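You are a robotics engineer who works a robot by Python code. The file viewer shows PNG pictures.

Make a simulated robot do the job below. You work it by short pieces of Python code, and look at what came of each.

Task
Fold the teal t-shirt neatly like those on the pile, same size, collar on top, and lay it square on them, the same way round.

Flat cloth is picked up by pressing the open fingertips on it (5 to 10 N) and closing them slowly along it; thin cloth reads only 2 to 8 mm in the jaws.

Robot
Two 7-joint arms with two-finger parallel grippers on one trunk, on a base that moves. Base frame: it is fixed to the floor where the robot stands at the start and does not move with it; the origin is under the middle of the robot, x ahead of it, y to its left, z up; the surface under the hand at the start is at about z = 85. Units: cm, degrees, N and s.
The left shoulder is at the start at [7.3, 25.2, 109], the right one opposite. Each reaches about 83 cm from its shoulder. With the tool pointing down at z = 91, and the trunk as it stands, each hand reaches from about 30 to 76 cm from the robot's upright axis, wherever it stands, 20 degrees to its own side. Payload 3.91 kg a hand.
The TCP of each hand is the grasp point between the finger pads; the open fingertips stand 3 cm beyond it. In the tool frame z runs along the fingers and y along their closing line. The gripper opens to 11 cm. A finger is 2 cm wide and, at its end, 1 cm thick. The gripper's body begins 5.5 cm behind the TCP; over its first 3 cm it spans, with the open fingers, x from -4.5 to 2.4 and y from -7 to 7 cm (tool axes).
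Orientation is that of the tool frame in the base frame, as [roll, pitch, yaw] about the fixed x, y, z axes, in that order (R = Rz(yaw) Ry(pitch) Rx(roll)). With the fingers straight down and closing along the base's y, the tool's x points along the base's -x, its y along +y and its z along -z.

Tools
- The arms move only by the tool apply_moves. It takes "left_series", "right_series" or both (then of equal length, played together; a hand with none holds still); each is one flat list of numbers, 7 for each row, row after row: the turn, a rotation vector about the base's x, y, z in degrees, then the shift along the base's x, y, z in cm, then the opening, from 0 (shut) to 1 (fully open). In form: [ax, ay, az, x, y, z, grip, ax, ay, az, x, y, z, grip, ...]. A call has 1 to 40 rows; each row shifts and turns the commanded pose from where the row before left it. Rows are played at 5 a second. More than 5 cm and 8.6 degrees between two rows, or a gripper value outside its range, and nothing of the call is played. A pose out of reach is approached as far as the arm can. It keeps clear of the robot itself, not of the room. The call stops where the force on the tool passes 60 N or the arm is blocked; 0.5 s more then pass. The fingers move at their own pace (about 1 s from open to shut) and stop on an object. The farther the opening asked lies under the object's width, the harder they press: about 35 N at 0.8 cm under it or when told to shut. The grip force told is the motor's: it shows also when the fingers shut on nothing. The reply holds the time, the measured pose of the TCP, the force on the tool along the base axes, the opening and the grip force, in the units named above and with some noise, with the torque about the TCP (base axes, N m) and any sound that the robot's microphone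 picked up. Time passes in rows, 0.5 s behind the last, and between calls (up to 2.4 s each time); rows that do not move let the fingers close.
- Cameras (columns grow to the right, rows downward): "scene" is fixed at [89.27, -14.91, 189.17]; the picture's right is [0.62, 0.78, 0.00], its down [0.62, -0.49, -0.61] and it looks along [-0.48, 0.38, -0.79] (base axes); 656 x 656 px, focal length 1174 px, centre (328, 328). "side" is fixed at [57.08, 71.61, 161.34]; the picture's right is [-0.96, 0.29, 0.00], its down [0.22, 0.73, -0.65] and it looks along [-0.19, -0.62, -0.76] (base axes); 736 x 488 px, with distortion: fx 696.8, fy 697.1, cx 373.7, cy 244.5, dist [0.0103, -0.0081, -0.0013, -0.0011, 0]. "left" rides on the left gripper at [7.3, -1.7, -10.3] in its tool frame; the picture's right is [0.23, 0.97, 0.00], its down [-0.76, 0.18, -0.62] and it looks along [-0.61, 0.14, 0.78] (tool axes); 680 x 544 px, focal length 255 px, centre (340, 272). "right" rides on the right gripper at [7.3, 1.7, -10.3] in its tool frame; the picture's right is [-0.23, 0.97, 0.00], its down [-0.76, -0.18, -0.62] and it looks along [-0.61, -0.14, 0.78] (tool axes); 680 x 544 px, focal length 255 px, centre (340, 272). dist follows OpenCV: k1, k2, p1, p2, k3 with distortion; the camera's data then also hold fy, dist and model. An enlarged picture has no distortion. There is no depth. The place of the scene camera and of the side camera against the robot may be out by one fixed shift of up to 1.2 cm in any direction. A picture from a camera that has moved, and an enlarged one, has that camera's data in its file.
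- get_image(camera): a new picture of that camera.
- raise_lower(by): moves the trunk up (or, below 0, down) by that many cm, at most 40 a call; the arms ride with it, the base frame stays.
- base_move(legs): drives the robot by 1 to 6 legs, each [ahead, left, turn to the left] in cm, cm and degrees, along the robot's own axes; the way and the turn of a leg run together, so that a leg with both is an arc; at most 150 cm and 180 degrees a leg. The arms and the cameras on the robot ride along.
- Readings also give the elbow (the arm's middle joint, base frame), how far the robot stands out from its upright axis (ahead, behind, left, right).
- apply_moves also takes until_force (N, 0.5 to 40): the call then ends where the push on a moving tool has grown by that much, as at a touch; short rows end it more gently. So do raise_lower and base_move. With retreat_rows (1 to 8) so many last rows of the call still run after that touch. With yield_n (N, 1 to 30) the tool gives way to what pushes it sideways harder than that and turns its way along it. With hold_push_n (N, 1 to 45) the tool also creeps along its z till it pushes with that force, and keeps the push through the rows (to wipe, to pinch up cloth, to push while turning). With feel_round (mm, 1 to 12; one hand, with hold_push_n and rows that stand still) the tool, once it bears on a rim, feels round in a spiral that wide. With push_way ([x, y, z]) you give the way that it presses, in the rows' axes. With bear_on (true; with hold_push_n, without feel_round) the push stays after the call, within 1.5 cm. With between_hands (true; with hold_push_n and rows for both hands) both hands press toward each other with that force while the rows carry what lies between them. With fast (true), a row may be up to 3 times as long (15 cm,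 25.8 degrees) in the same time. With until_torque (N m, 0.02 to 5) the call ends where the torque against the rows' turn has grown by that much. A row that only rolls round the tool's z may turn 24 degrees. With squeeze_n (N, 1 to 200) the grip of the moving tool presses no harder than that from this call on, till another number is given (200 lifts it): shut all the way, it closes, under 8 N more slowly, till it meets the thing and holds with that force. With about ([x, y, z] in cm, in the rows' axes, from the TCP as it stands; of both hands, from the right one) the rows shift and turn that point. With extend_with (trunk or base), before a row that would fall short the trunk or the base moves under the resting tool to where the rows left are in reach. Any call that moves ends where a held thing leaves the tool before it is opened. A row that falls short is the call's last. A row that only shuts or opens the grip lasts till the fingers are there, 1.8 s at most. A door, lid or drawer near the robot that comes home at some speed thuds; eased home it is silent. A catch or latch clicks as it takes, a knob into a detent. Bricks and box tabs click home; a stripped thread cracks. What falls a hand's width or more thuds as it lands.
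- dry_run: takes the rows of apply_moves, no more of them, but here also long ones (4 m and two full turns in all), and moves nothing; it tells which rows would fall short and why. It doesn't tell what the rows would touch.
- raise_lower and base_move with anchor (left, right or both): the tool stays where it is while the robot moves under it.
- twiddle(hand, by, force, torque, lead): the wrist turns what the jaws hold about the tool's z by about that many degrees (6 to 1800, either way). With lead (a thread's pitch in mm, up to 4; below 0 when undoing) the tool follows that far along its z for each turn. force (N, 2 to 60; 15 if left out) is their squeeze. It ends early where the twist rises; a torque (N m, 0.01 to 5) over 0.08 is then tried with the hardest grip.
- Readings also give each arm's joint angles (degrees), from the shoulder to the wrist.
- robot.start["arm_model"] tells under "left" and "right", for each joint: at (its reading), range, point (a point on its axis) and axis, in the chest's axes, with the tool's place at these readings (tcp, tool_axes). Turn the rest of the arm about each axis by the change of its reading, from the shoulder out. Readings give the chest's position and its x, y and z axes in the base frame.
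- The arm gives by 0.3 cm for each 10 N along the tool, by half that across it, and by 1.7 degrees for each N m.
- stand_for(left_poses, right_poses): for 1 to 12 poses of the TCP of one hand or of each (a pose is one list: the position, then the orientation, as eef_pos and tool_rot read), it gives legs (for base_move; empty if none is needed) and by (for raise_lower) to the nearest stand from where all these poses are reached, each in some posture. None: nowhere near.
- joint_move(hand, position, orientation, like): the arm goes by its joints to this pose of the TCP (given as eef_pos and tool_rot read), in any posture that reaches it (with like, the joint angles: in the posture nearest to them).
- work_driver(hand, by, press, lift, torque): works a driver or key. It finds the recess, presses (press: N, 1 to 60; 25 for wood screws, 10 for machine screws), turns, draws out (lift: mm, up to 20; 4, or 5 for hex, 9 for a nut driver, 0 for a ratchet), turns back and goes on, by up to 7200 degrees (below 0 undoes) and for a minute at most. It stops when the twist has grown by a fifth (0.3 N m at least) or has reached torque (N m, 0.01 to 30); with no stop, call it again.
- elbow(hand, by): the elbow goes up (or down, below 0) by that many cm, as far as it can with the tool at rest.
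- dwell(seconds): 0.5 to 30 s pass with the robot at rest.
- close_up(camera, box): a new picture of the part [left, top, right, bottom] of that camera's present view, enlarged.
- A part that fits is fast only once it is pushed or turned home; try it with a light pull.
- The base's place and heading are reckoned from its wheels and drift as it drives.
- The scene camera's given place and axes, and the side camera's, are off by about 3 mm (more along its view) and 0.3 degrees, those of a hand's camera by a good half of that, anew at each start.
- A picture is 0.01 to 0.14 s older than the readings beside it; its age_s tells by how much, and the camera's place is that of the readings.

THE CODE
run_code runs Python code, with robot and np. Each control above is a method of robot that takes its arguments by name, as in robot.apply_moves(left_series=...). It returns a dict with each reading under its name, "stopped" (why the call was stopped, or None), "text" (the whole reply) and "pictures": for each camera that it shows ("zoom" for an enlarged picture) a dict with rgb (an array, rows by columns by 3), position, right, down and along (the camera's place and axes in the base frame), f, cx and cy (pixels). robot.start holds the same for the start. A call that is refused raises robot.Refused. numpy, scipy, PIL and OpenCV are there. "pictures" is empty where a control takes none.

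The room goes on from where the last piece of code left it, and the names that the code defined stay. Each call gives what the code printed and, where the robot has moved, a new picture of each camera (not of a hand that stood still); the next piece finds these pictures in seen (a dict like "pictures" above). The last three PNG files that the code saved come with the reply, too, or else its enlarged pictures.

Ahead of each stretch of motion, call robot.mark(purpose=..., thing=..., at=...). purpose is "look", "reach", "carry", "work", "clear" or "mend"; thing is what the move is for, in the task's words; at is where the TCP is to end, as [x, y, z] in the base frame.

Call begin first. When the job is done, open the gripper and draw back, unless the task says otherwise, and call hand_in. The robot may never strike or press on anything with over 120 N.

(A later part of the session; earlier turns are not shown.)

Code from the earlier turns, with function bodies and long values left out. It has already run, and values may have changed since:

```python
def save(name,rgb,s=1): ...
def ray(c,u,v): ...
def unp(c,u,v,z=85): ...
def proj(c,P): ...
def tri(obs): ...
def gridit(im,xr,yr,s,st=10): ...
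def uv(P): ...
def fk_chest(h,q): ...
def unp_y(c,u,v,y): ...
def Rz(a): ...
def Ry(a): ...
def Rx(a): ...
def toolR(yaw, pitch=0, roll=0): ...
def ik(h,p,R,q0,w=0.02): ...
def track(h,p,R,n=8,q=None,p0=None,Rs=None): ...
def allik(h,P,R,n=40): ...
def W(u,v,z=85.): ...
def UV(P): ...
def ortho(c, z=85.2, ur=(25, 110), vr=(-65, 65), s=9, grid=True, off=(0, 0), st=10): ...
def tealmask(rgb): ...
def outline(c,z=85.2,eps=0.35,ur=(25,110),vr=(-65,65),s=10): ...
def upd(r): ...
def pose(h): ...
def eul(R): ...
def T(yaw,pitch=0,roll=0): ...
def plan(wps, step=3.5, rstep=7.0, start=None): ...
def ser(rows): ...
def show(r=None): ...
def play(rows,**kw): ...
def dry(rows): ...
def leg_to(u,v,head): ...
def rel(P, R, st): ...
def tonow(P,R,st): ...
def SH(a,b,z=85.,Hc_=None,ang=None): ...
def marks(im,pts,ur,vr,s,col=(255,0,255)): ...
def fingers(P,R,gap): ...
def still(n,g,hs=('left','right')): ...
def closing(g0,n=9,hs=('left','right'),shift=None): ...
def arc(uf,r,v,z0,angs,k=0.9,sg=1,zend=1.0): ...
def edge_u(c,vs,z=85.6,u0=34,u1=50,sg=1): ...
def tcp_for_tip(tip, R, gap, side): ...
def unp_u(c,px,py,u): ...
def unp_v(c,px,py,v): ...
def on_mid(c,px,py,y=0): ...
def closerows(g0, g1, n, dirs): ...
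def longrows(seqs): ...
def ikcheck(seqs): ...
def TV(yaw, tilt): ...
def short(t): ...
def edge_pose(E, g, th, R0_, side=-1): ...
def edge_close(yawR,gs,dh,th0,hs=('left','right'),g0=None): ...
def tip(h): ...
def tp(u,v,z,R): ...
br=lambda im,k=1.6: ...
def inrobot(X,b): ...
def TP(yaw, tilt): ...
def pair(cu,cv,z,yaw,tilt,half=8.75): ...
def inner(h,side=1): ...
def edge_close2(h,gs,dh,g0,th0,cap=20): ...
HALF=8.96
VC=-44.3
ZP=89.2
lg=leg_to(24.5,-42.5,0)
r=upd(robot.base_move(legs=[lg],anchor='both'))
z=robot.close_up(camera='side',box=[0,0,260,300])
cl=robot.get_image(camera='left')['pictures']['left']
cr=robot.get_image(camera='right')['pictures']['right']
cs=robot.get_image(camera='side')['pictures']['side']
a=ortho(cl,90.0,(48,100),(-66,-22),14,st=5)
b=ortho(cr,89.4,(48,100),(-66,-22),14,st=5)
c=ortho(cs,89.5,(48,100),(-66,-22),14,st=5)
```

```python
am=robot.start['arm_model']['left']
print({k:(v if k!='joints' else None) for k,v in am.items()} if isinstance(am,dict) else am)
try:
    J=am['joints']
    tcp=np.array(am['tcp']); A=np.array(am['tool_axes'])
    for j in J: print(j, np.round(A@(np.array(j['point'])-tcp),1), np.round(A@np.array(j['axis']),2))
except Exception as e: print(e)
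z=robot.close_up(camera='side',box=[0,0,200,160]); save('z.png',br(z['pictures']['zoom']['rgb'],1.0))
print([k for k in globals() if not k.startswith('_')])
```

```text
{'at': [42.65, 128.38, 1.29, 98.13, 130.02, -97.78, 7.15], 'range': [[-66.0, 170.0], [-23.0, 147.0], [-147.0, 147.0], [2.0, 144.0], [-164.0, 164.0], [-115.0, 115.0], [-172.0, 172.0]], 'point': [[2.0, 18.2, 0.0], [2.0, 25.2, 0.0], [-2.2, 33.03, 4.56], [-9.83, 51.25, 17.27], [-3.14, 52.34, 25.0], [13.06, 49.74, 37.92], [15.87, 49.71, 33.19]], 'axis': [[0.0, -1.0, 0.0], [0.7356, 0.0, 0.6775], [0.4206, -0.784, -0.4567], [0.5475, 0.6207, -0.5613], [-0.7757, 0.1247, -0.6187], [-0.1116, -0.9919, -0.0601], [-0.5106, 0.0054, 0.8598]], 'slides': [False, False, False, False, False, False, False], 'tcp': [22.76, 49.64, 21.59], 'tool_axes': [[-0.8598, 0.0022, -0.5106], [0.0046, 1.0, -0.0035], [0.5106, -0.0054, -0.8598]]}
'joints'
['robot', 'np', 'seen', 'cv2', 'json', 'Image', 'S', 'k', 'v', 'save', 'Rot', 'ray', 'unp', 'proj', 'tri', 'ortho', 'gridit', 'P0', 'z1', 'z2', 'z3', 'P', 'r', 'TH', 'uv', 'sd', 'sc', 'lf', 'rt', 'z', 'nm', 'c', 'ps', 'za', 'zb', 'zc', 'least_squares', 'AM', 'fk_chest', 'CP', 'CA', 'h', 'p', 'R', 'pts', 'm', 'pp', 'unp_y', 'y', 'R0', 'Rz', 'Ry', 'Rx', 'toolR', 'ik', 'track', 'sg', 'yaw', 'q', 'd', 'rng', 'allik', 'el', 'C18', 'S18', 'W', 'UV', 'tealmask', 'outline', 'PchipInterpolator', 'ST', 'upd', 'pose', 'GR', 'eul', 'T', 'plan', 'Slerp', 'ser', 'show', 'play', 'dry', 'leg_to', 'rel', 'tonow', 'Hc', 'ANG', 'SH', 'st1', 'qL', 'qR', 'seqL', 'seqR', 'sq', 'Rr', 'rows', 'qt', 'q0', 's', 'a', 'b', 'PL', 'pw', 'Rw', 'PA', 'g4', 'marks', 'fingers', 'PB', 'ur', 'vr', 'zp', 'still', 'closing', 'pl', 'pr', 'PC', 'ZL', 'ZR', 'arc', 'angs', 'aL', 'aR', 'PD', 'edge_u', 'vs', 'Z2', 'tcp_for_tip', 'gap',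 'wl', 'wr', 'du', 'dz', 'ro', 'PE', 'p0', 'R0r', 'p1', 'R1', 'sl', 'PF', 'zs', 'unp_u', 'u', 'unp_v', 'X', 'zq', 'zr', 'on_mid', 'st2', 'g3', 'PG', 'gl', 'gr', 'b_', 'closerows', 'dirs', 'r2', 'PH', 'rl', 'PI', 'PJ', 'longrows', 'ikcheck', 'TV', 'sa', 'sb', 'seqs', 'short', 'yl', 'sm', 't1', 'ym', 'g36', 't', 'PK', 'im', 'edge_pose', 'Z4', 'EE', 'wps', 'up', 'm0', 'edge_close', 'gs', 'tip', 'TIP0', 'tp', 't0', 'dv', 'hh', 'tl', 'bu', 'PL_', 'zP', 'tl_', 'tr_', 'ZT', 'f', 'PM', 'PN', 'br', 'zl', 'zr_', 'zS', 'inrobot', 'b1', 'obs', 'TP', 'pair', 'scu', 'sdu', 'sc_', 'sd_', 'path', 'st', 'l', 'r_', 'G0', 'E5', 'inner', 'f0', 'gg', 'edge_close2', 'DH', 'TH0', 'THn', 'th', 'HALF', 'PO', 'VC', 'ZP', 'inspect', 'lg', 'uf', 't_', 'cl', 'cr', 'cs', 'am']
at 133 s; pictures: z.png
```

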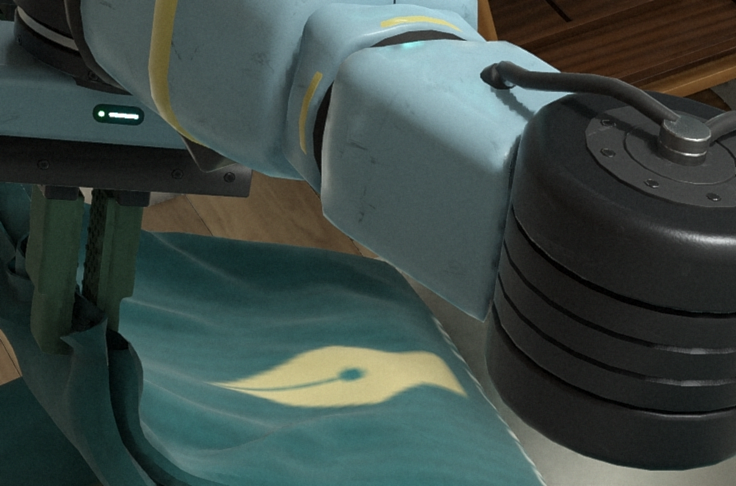

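```python
wps={'left':[],'right':[]}
for u,hh,t_ in [(79,11,20),(83.6,7.0,11),(86.0,4.6,5)]:
    l,r_=pair(u,VC,ZP+hh,-90,t_,half=HALF); wps['left'].append((*l,0)); wps['right'].append((*r_,0))
rows=plan(wps,step=1.3,rstep=4.5); t=dry(rows); print(len(rows['left']),t)
if 'short' not in t:
    r=play(rows); show(r)
    z=robot.close_up(camera='side',box=[0,60,240,300]); save('z.png',br(z['pictures']['zoom']['rgb'],1.5))
    cl=robot.get_image(camera='left')['pictures']['left']; cr=robot.get_image(camera='right')['pictures']['right']; cs=robot.get_image(camera='side')['pictures']['side']
    a=ortho(cl,90.5,(48,100),(-66,-22),14,st=5); b=ortho(cr,89.9,(48,100),(-66,-22),14,st=5); c=ortho(cs,90.5,(48,100),(-66,-22),14,st=5)
    save('o.png',np.hstack([br(np.asarray(a),1.6),br(np.asarray(b),1.3),br(np.asarray(c),1.5)]))
```

```text
14 every row is in reach
left uvz [ 85.74 -35.41  97.14] rot [174.7, -0.1, 108.0] F [-0.8, -0.2, -0.2] gap 0.75 gf 32.7 q [127.  10. -89.  58.  90. -92. -42.] elbow [ 61. -15. 113.]
right uvz [ 85.76 -53.22  96.44] rot [174.8, -0.1, 108.3] F [-0.2, 0.0, 0.2] gap 0.61 gf 28.8 q [126.  14. -89.  61. -90.  91. -44.] elbow [ 61. -73. 112.]
t 136.7 base uv [ 20.7 -42.6] head -0.4 chest [38.22, -32.3, 110.3] [70.0, 30.0, 35.0, 37.0]
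at 137 s; pictures: scene, right, left, side, z.png, o.png
```

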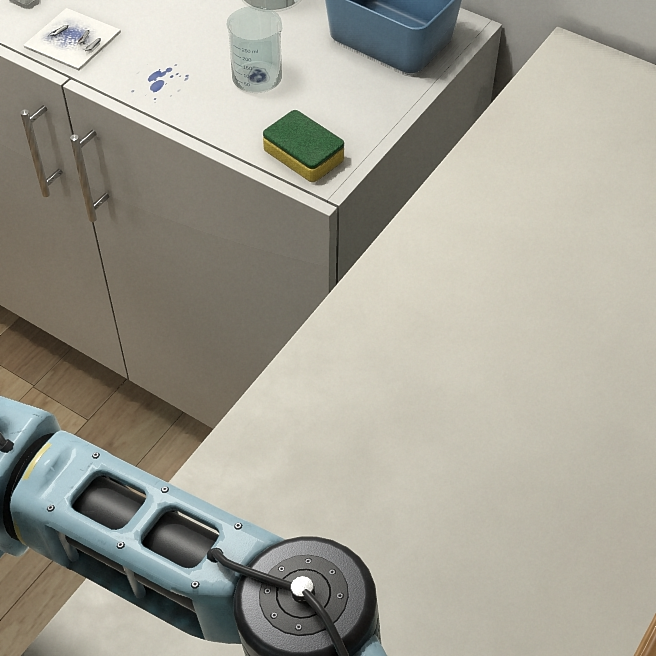

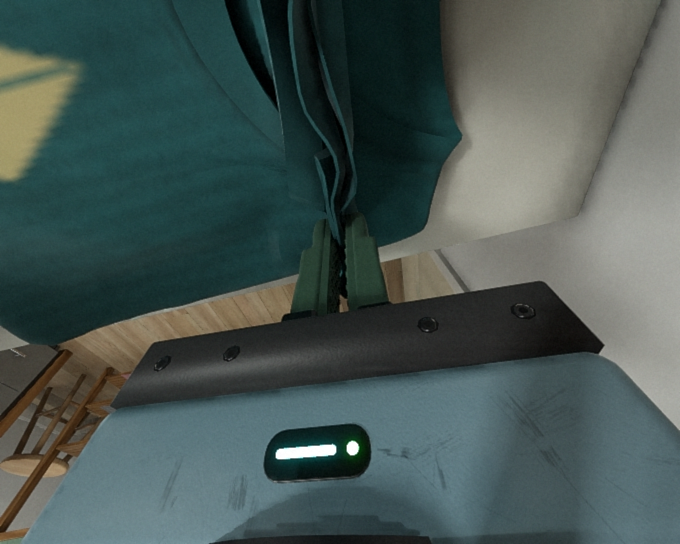

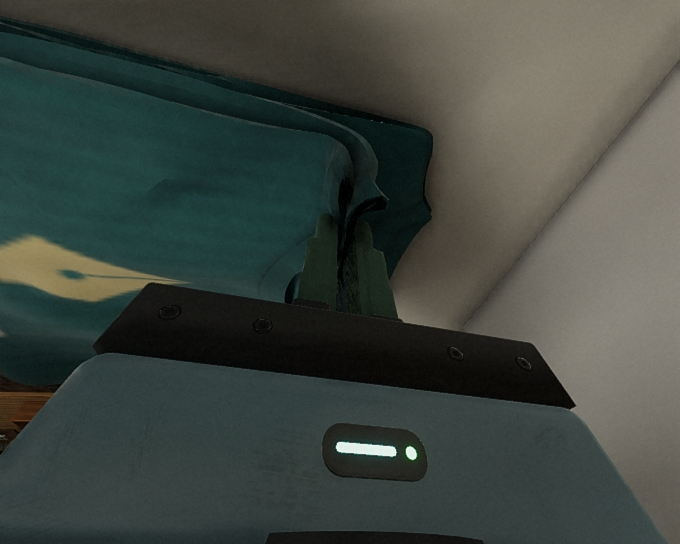

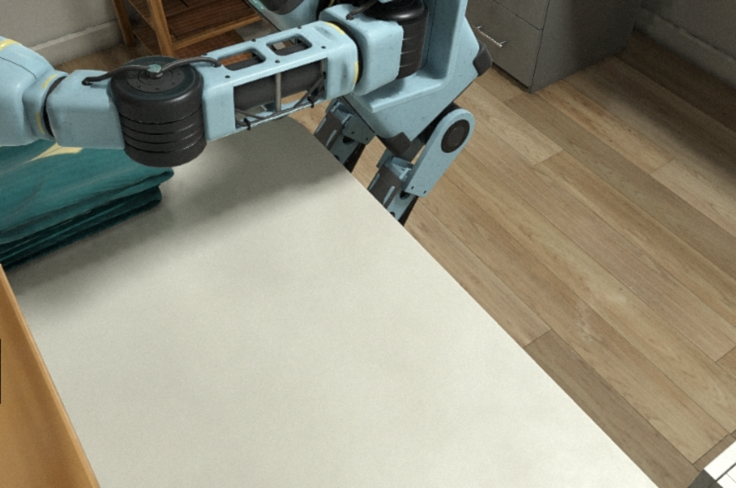

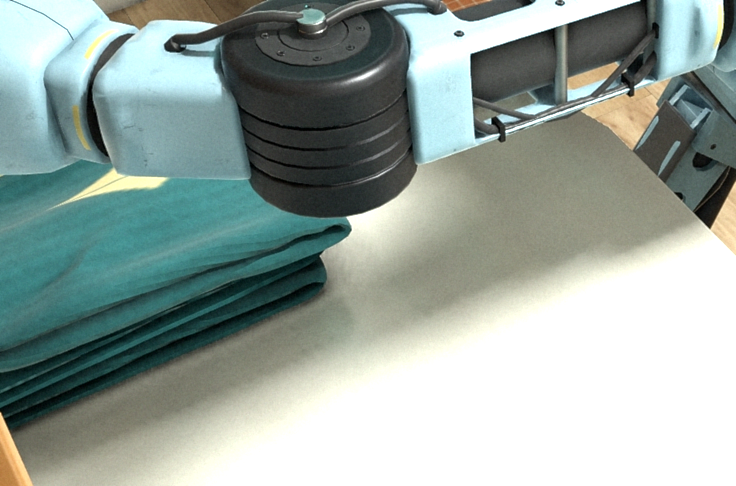

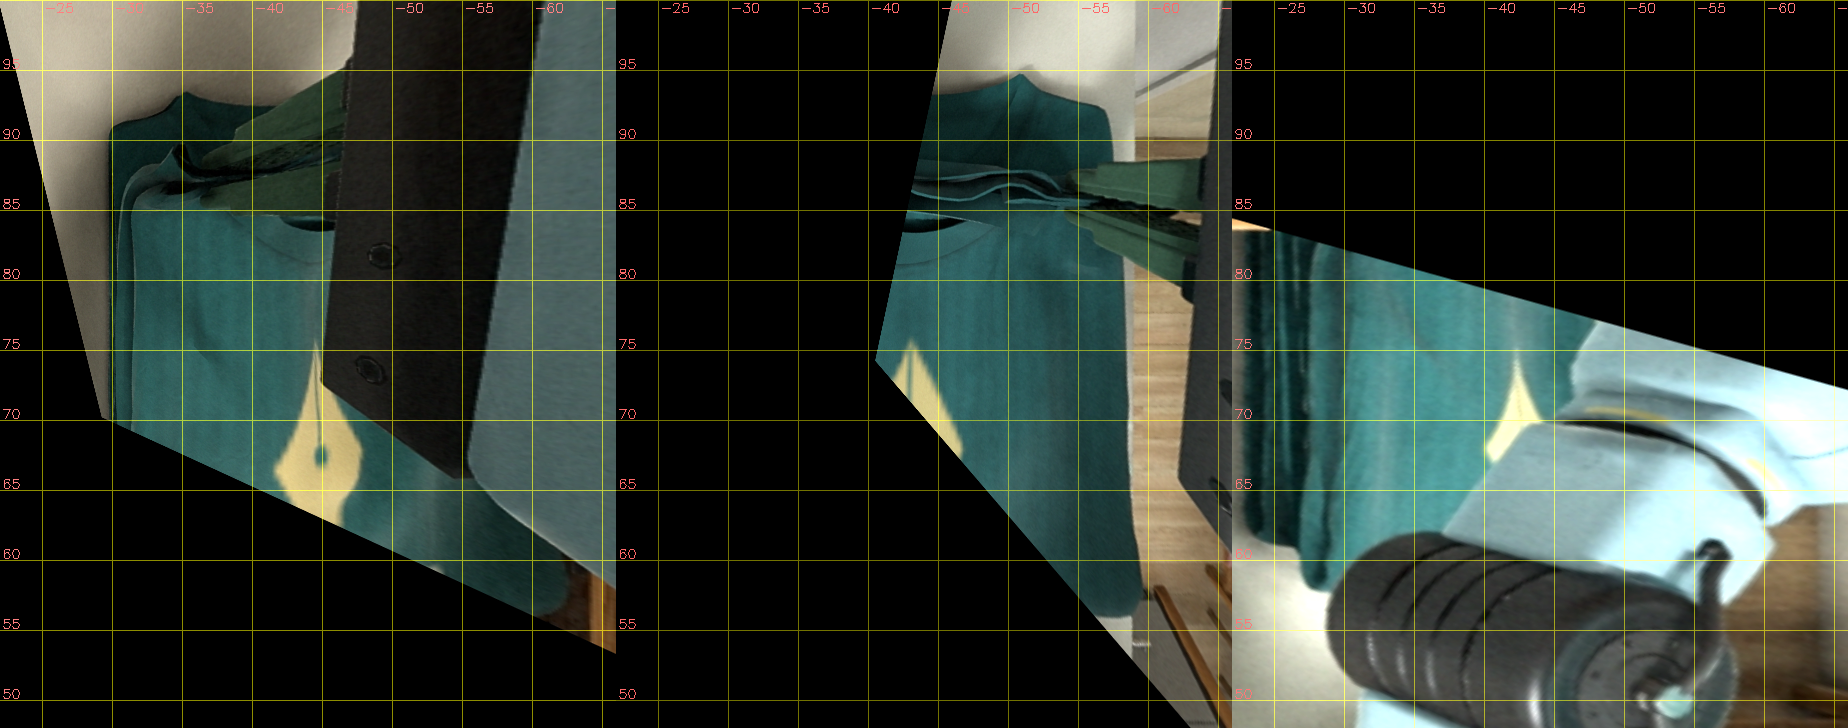

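```python
z=robot.close_up(camera='side',box=[100,140,200,220]); zc=z['pictures']['zoom']; save('z.png',br(zc['rgb'],1.6))
z=robot.close_up(camera='right',box=[0,220,200,380]); zr=z['pictures']['zoom']; save('z2.png',br(zr['rgb'],1.8))
z=robot.close_up(camera='left',box=[240,90,460,266]); zl=z['pictures']['zoom']; save('z3.png',br(zl['rgb'],2.2))
print(zc['rgb'].shape, zr['rgb'].shape)
```

```text
(486, 736, 3) (544, 680, 3)
at 137 s; pictures: z.png, z2.png, z3.png
```

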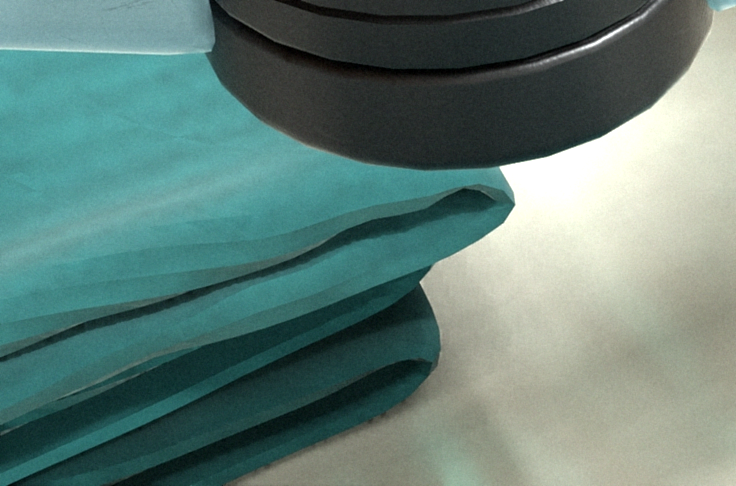

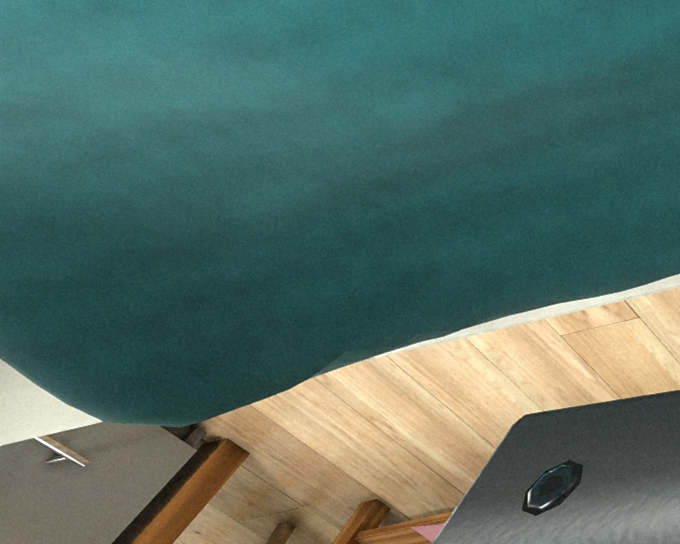

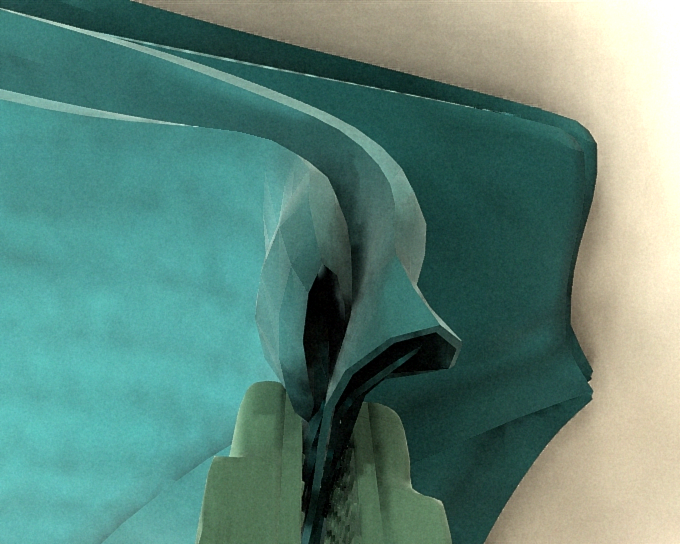

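```python
for v_ in (-28,-29,-30):
    print(v_,'mine',unp_v(zc,515,205,v_),'upper pile',unp_v(zc,432,268,v_),'lower pile',unp_v(zc,440,352,v_),'lower bottom',unp_v(zc,400,405,v_))
for z_ in (90,91,92):
    print(z_,[np.round(UV(unp(zr,*p,z_)),1) for p in [(0,360),(100,420),(195,424),(340,365),(680,272)]])
```

```text
-28 mine [ 57.8 -28.   90.1] upper pile [ 60.2 -28.   89.3] lower pile [ 60.6 -28.   86.7] lower bottom [ 62.  -28.   85.6]
-29 mine [ 57.6 -29.   89.2] upper pile [ 60.  -29.   88.4] lower pile [ 60.4 -29.   85.7] lower bottom [ 61.8 -29.   84.6]
-30 mine [ 57.4 -30.   88.3] upper pile [ 59.8 -30.   87.5] lower pile [ 60.2 -30.   84.8] lower bottom [ 61.6 -30.   83.6]
90 [array([ 56.1, -56.1,  90. ]), array([ 56.2, -58.7,  90. ]), array([ 58.1, -59.6,  90. ]), array([ 63.1, -58.8,  90. ]), array([ 72.8, -58.4,  90. ])]
91 [array([ 57.9, -55.5,  91. ]), array([ 58. , -57.9,  91. ]), array([ 59.8, -58.8,  91. ]), array([ 64.5, -58. ,  91. ]), array([ 73.6, -57.7,  91. ])]
92 [array([ 59.7, -54.9,  92. ]), array([ 59.7, -57.2,  92. ]), array([ 61.5, -58. ,  92. ]), array([ 65.9, -57.2,  92. ]), array([ 74.4, -56.9,  92. ])]
at 137 s; pictures: none, as the robot has not moved
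```

```python
wps={'left':[],'right':[]}
for u,hh,t_ in [(88.6,3.2,-1.5)]:
    l,r_=pair(u,-44.0,ZP+hh,-90,t_,half=HALF); wps['left'].append((*l,0)); wps['right'].append((*r_,0))
rows=plan(wps,step=0.7,rstep=3); t=dry(rows); print(len(rows['left']),t)
if 'short' not in t:
    r=play(rows); show(r)
    z=robot.close_up(camera='side',box=[100,140,200,220]); zc=z['pictures']['zoom']; save('z.png',br(zc['rgb'],1.6))
    cl=robot.get_image(camera='left')['pictures']['left']; cr=robot.get_image(camera='right')['pictures']['right']; cs=robot.get_image(camera='side')['pictures']['side']
    a=ortho(cl,90.5,(48,100),(-66,-22),14,st=5); b=ortho(cr,89.9,(48,100),(-66,-22),14,st=5); c=ortho(cs,90.5,(48,100),(-66,-22),14,st=5)
    save('o.png',np.hstack([br(np.asarray(a),1.6),br(np.asarray(b),1.3),br(np.asarray(c),1.5)]))
```

```text
5 every row is in reach
left uvz [ 88.66 -34.96  95.73] rot [-178.3, -0.2, 108.2] F [-0.5, -0.7, 0.0] gap 0.75 gf 32.1 q [125.  -3. -89.  26.  92. -96. -60.] elbow [ 61. -22. 112.]
right uvz [ 88.7  -52.99  95.15] rot [-178.2, 0.2, 107.8] F [-0.4, -0.1, 0.4] gap 0.61 gf 28.6 q [124.   1. -89.  31. -88.  96. -60.] elbow [ 61. -65. 112.]
t 138.9 base uv [ 20.7 -42.6] head -0.4 chest [38.2, -32.29, 110.3] [74.0, 30.0, 31.0, 31.0]
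at 139 s; pictures: scene, right, left, side, z.png, o.png
```

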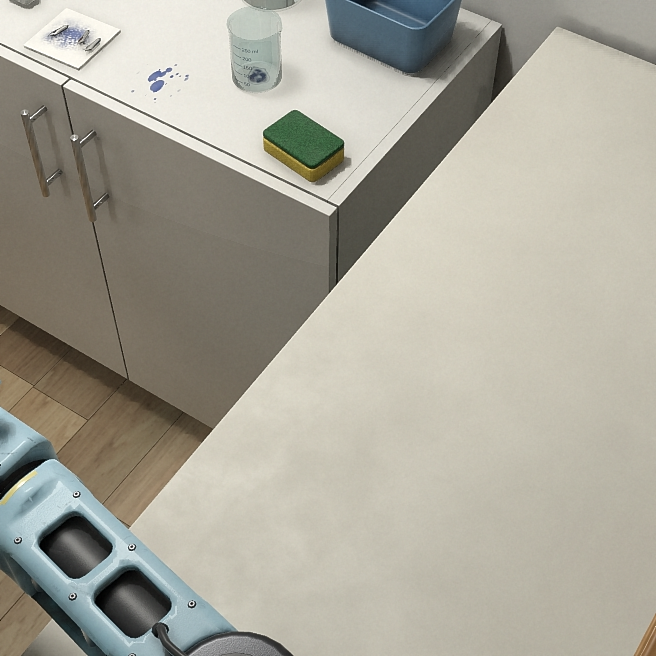

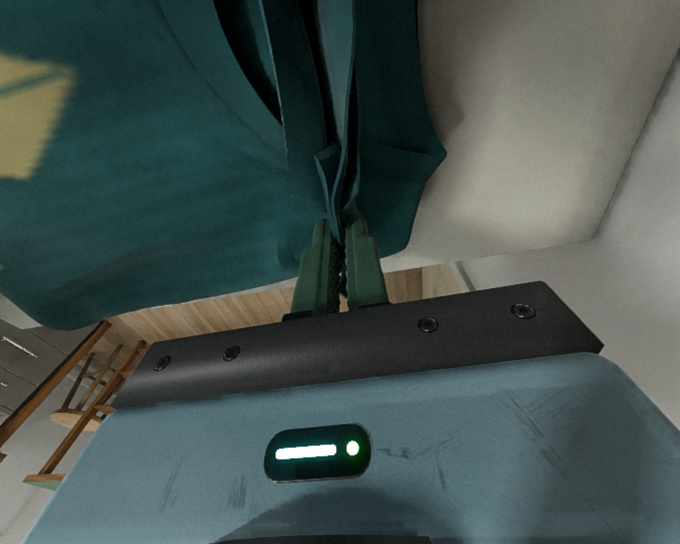

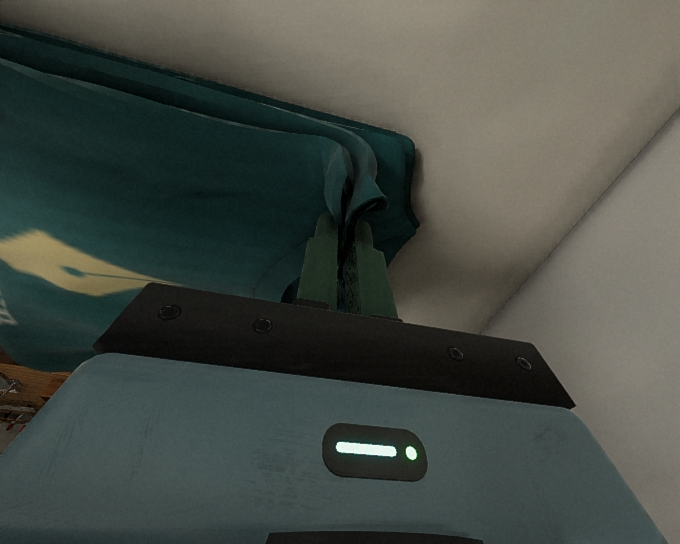

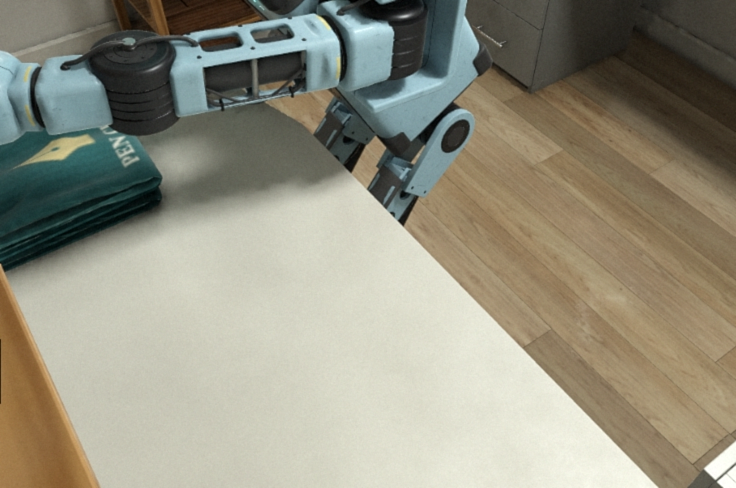

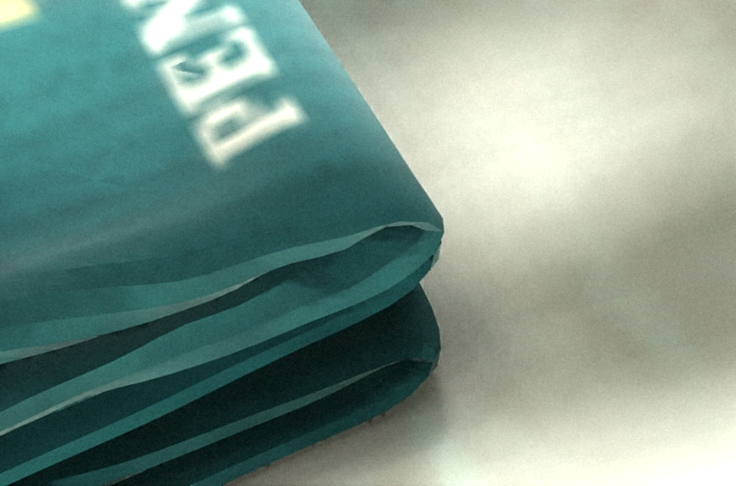

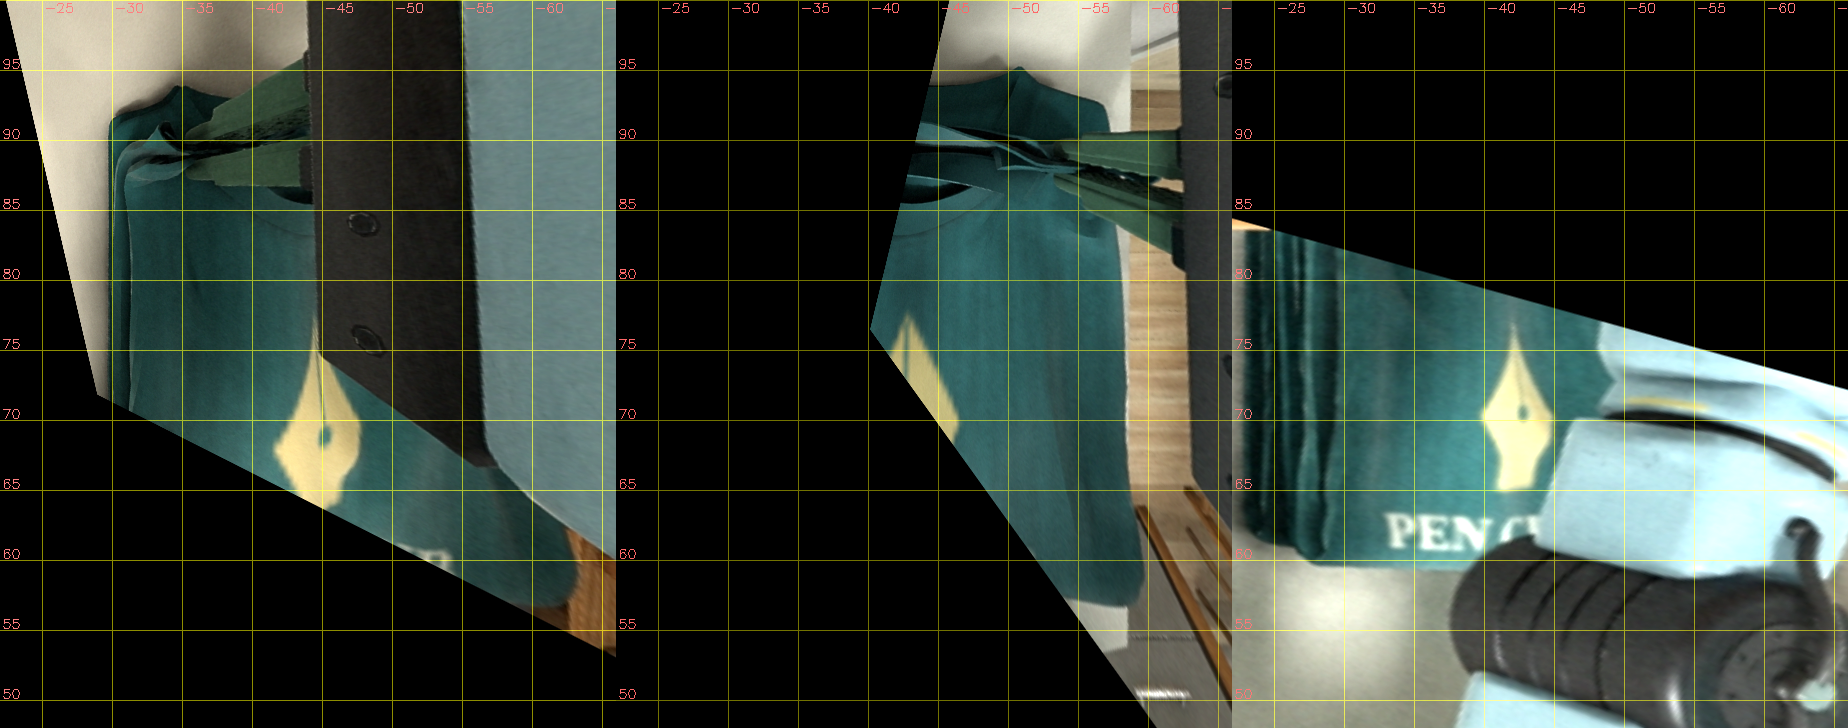

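```python
z=robot.close_up(camera='right',box=[170,0,490,256]); zr=z['pictures']['zoom']; save('z2.png',br(zr['rgb'],2.2),1.4)
z=robot.close_up(camera='left',box=[240,110,440,270]); zl=z['pictures']['zoom']; save('z3.png',br(zl['rgb'],2.8),1.4)
print(unp_v(zc,443,232,-28),unp_v(zc,440,255,-28),unp_v(zc,440,352,-28))
for nm in ['PA','PB','PC','PD','PE','PF','PG','PH','PI','PJ','PK','PL_','PM','PN','PO']:
    o=globals()[nm]
    try: print(nm,{k:np.round(UV(v['position']),0).tolist() for k,v in o.items() if k in('left','right')})
    except Exception as e: print(nm,type(o))
```

```text
[ 59.7 -28.   90.2] [ 59.9 -28.   89.6] [ 60.6 -28.   86.7]
PA {'right': [13.0, 15.0, 123.0], 'left': [38.0, 48.0, 113.0]}
PB {'right': [39.0, -2.0, 108.0], 'left': [38.0, 47.0, 105.0]}
PC {'right': [25.0, 2.0, 101.0], 'left': [32.0, 51.0, 101.0]}
PD {'right': [59.0, 2.0, 102.0], 'left': [44.0, 51.0, 101.0]}
PE {'right': [65.0, 2.0, 107.0], 'left': [48.0, 51.0, 106.0]}
PF {'right': [59.0, 2.0, 114.0], 'left': [42.0, 50.0, 106.0]}
PG {'right': [88.0, 4.0, 105.0], 'left': [70.0, 53.0, 106.0]}
PH {'right': [88.0, 3.0, 100.0], 'left': [72.0, 52.0, 100.0]}
PI {'right': [55.0, 2.0, 102.0], 'left': [58.0, 52.0, 100.0]}
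PJ {'right': [55.0, 4.0, 111.0], 'left': [55.0, 52.0, 109.0]}
PK {'right': [57.0, 46.0, 105.0], 'left': [37.0, 41.0, 105.0]}
PL_ {'right': [57.0, 1.0, 117.0], 'left': [38.0, -3.0, 117.0]}
PM {'right': [58.0, -19.0, 104.0], 'left': [39.0, -23.0, 103.0]}
PN {'right': [58.0, -21.0, 106.0], 'left': [39.0, -25.0, 105.0]}
PO {'right': [53.0, -46.0, 134.0], 'left': [51.0, -28.0, 133.0]}
at 139 s; pictures: z2.png, z3.png
```

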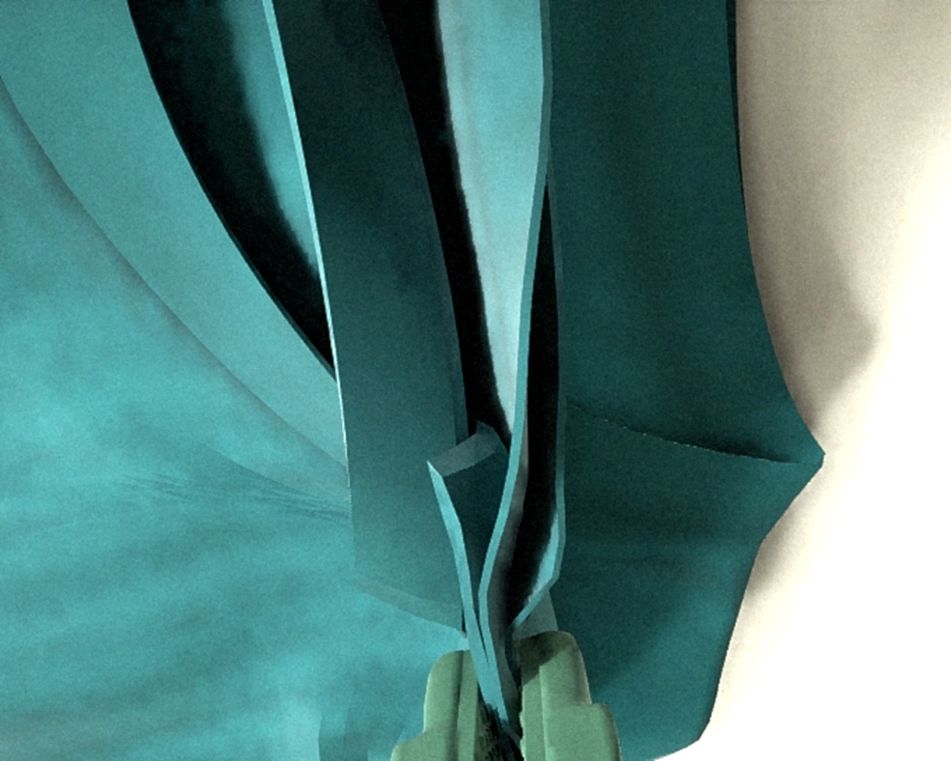

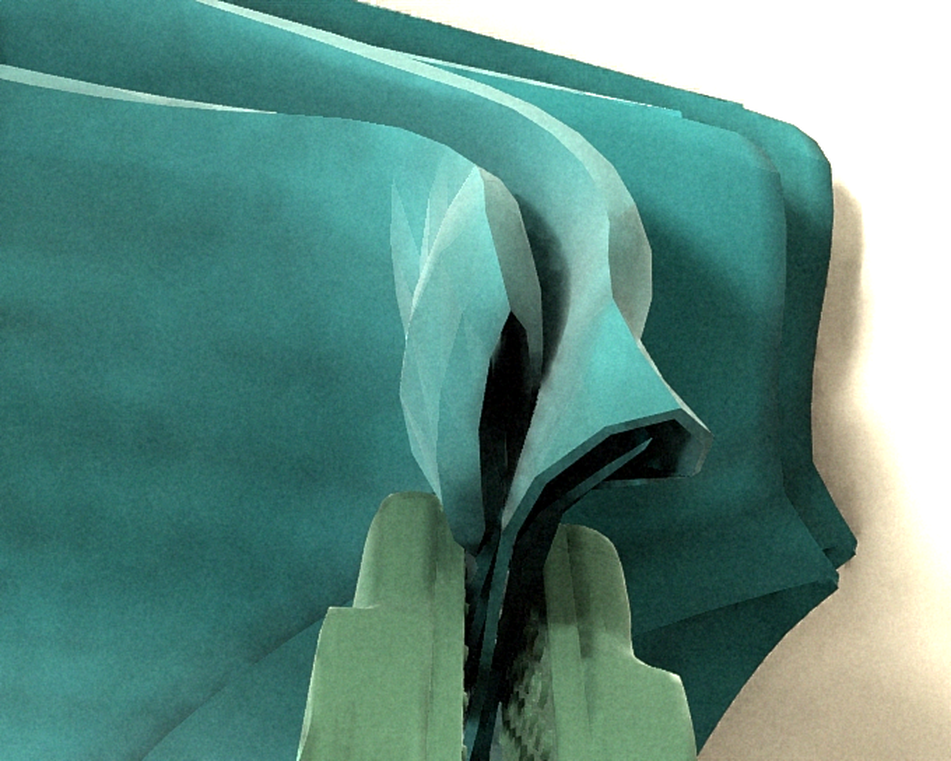

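```python
robot.mark(purpose='clear',thing='folded teal t-shirt on the pile',at=[float(x) for x in W(91.8,-35,95.7)])
wps={'left':[],'right':[]}
for u,hh,t_,g in [(89.6,3.1,0.5,0.2),(90.8,3.1,3,0.36),(92.2,3.2,6.5,0.5)]:
    l,r_=pair(u,-44.0,ZP+hh,-90,t_,half=HALF); wps['left'].append((*l,g)); wps['right'].append((*r_,g))
rows=plan(wps,step=1.35,rstep=4); t=dry(rows); print(np.round(rows['left'],2),t)
if 'short' not in t:
    r=play(rows); show(r)
    cl=robot.get_image(camera='left')['pictures']['left']; cr=robot.get_image(camera='right')['pictures']['right']; cs=robot.get_image(camera='side')['pictures']['side']
    a=ortho(cl,90.5,(48,100),(-66,-22),14,st=5); b=ortho(cr,89.9,(48,100),(-66,-22),14,st=5); c=ortho(cs,90.5,(48,100),(-66,-22),14,st=5)
    save('o.png',np.hstack([br(np.asarray(a),1.6),br(np.asarray(b),1.3),br(np.asarray(c),1.5)]))
    z=robot.close_up(camera='right',box=[150,0,490,272]); zr=z['pictures']['zoom']; save('z2.png',br(zr['rgb'],2.2),1.3)
    z=robot.close_up(camera='left',box=[180,80,460,304]); zl=z['pictures']['zoom']; save('z3.png',br(zl['rgb'],2.6),1.3)
```

```text
[[ 0.52 -2.25 -0.2   0.94  0.22 -0.1   0.21]
 [ 0.83 -2.55 -0.    1.07  0.35 -0.    0.37]
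 [ 1.   -3.06  0.    1.07  0.35  0.08  0.5 ]] every row is in reach
left uvz [ 91.9  -35.08  95.71] rot [173.6, 0.1, 107.8] F [-0.2, -0.4, 0.2] gap 5.54 gf 0.0 q [125.  -8. -89.  15.  88. -89. -66.] elbow [ 61. -25. 112.]
right uvz [ 91.85 -52.99  95.07] rot [173.5, -0.2, 107.9] F [0.3, 0.2, 0.5] gap 5.51 gf 0.0 q [124.  -1. -90.  27. -91.  88. -63.] elbow [ 61. -64. 112.]
t 140.2 base uv [ 20.7 -42.6] head -0.4 chest [38.21, -32.31, 110.29] [76.0, 30.0, 31.0, 31.0]
at 140 s; pictures: scene, right, left, side, o.png, z2.png, z3.png
```

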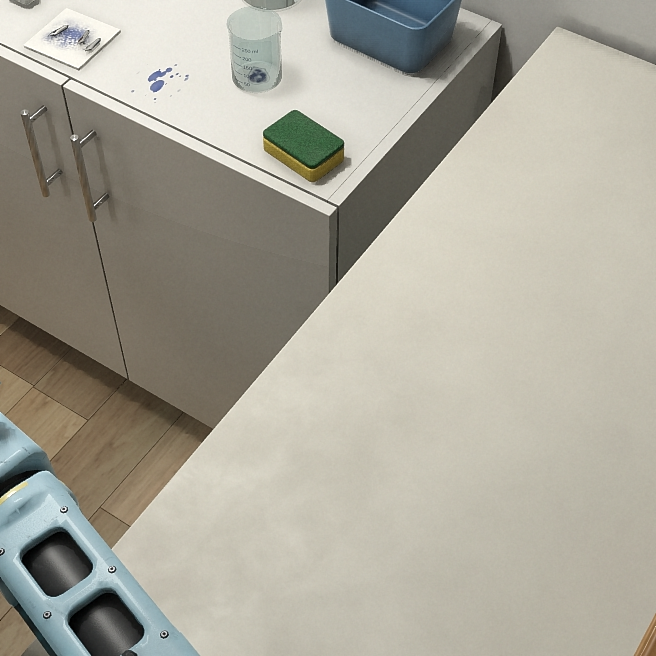

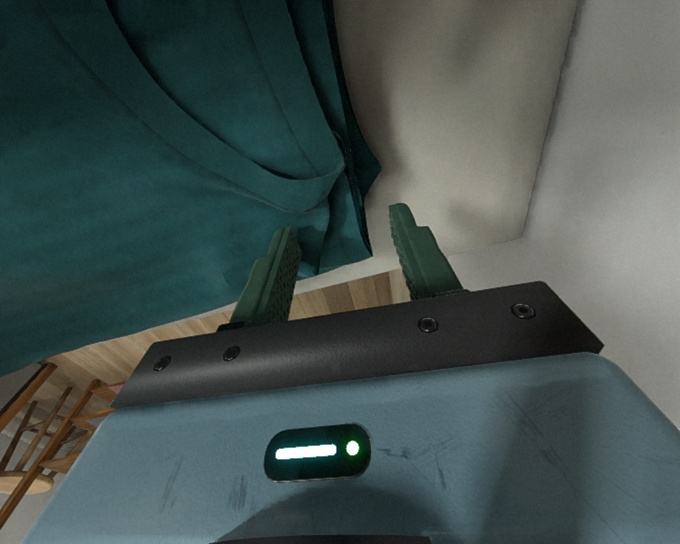

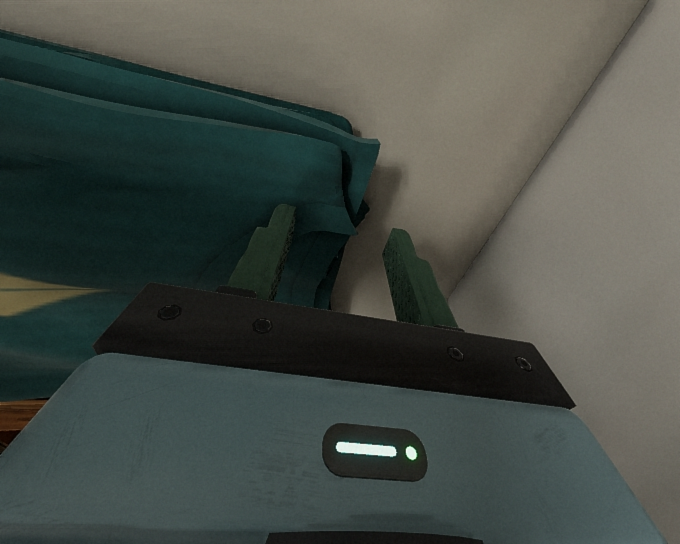

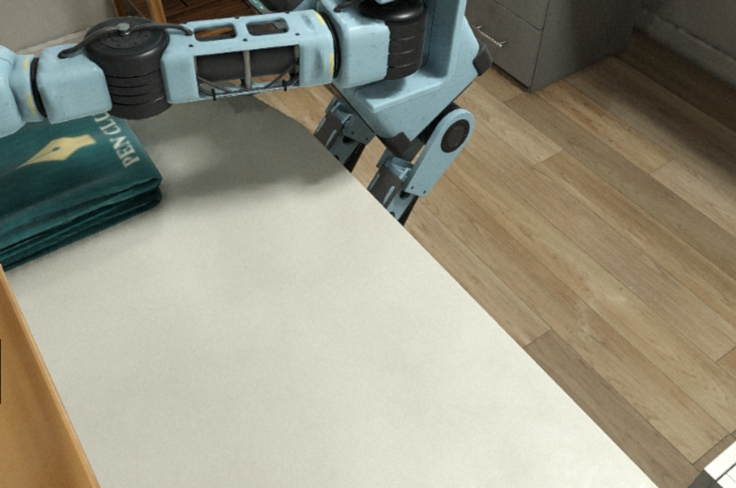

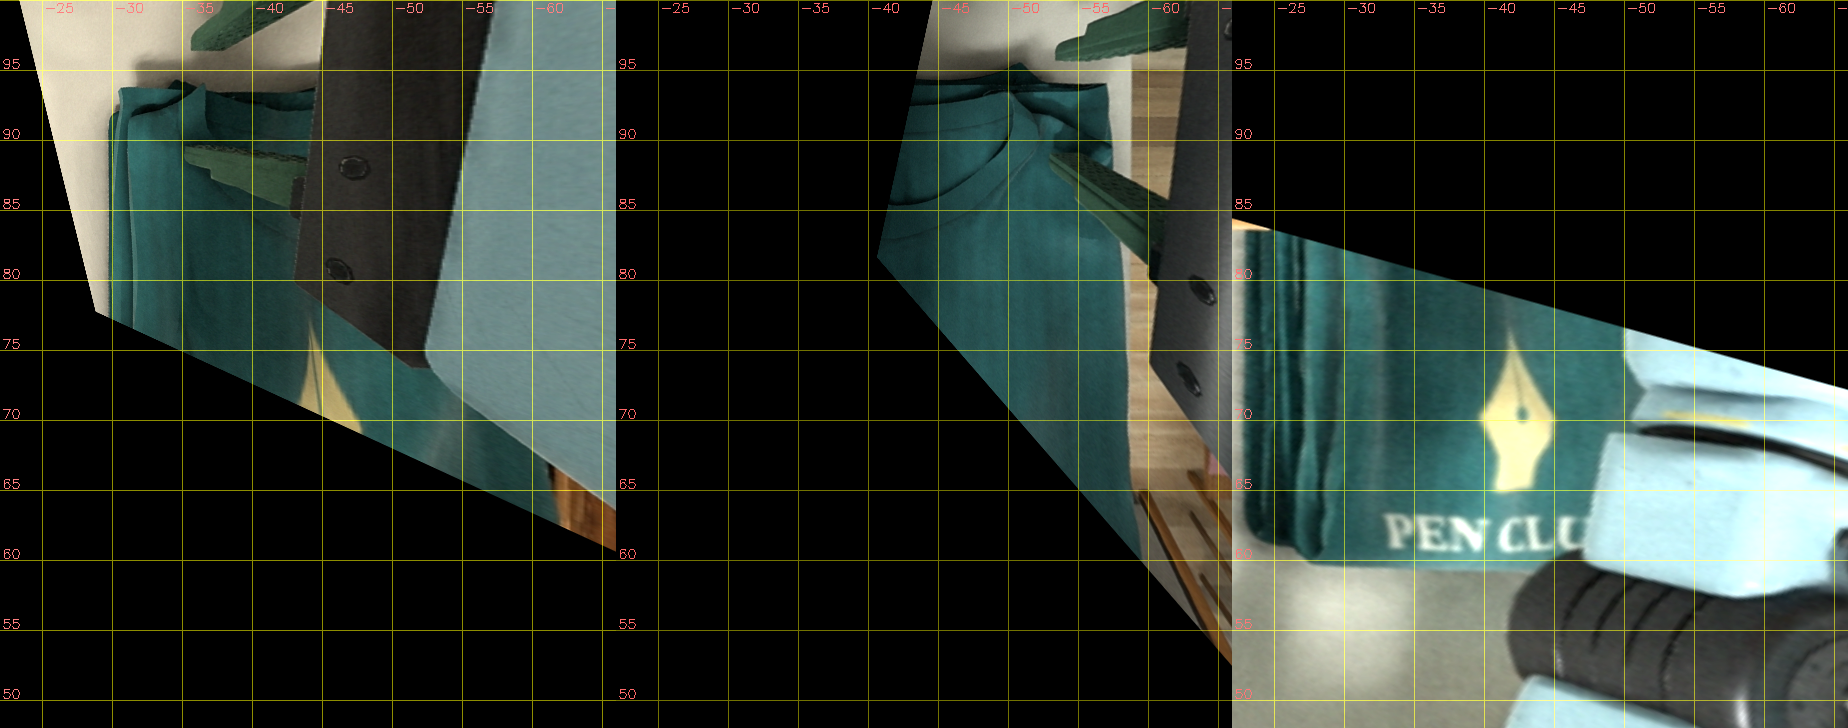

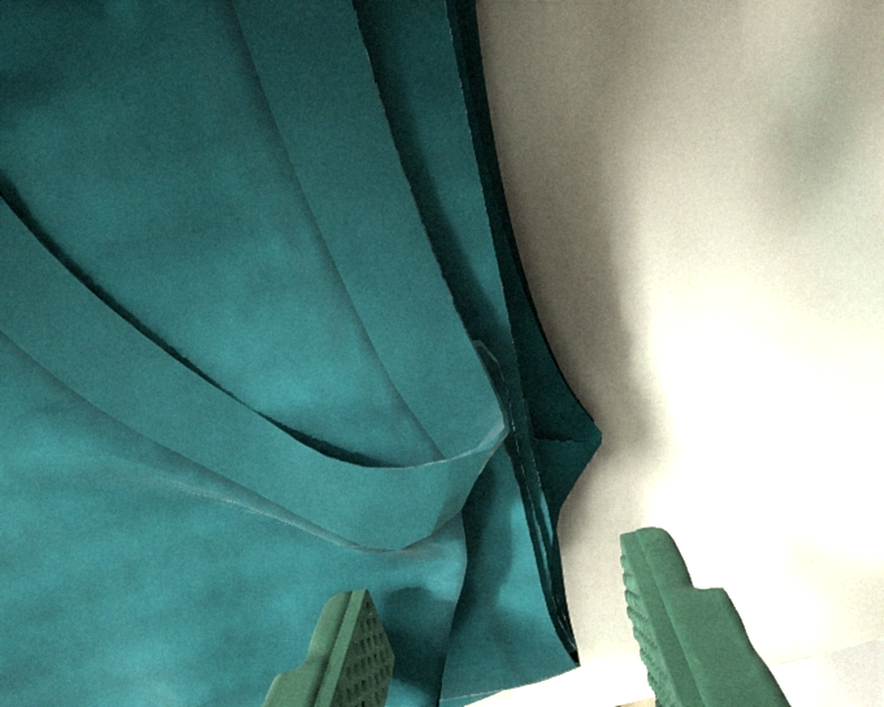

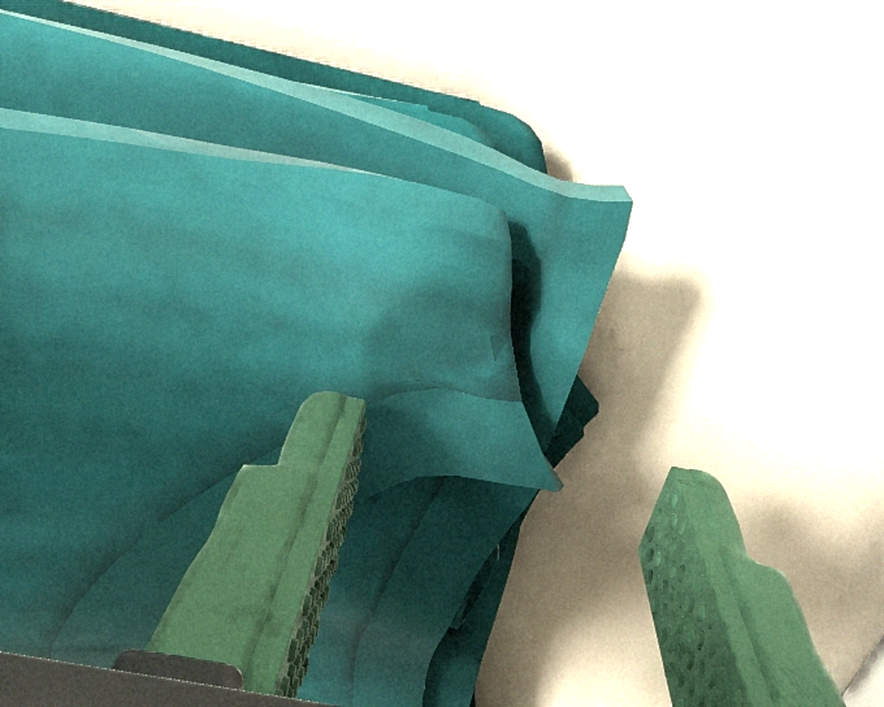

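```python
robot.mark(purpose='clear',thing='folded teal t-shirt on the pile',at=[float(x) for x in W(70,-35,111)])
wps={'left':[],'right':[]}
for u,hh,t_,g in [(91.8,5.8,10,0.5),(87,9,17,0.65),(78,14,20,0.9),(71,19,15,1.0)]:
    l,r_=pair(u,-44.0,ZP+hh,-90,t_,half=HALF); wps['left'].append((*l,g)); wps['right'].append((*r_,g))
rows=plan(wps,step=2.6,rstep=5); t=dry(rows); print(len(rows['left']),t)
if 'short' not in t:
    r=play(rows); show(r)
    cl=robot.get_image(camera='left')['pictures']['left']; cr=robot.get_image(camera='right')['pictures']['right']; cs=robot.get_image(camera='side')['pictures']['side']
    a=ortho(cl,91,(48,100),(-66,-22),14,st=5); b=ortho(cr,90.4,(48,100),(-66,-22),14,st=5); c=ortho(cs,91,(48,100),(-66,-22),14,st=5)
    save('o.png',np.hstack([br(np.asarray(a),1.6),br(np.asarray(b),1.3),br(np.asarray(c),1.5)]))
    z=robot.close_up(camera='side',box=[0,80,220,290]); save('z.png',br(z['pictures']['zoom']['rgb'],1.5),1.3)
```

```text
11 every row is in reach
left uvz [ 70.19 -35.   111.42] rot [164.9, 0.0, 108.1] F [-0.5, 0.3, 0.0] gap 10.98 gf 0.1 q [143.  25. -83. 100.  99. -99. -13.] elbow [ 57.  -6. 122.]
right uvz [ 70.24 -52.91 110.71] rot [164.9, 0.1, 107.8] F [0.3, -0.3, 0.0] gap 11.02 gf 0.1 q [142.  29. -83. 102. -82.  99. -15.] elbow [ 56. -81. 121.]
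t 143.0 base uv [ 20.7 -42.6] head -0.4 chest [38.26, -32.28, 110.28] [56.0, 30.0, 43.0, 45.0]
at 143 s; pictures: scene, right, left, side, o.png, z.png
```

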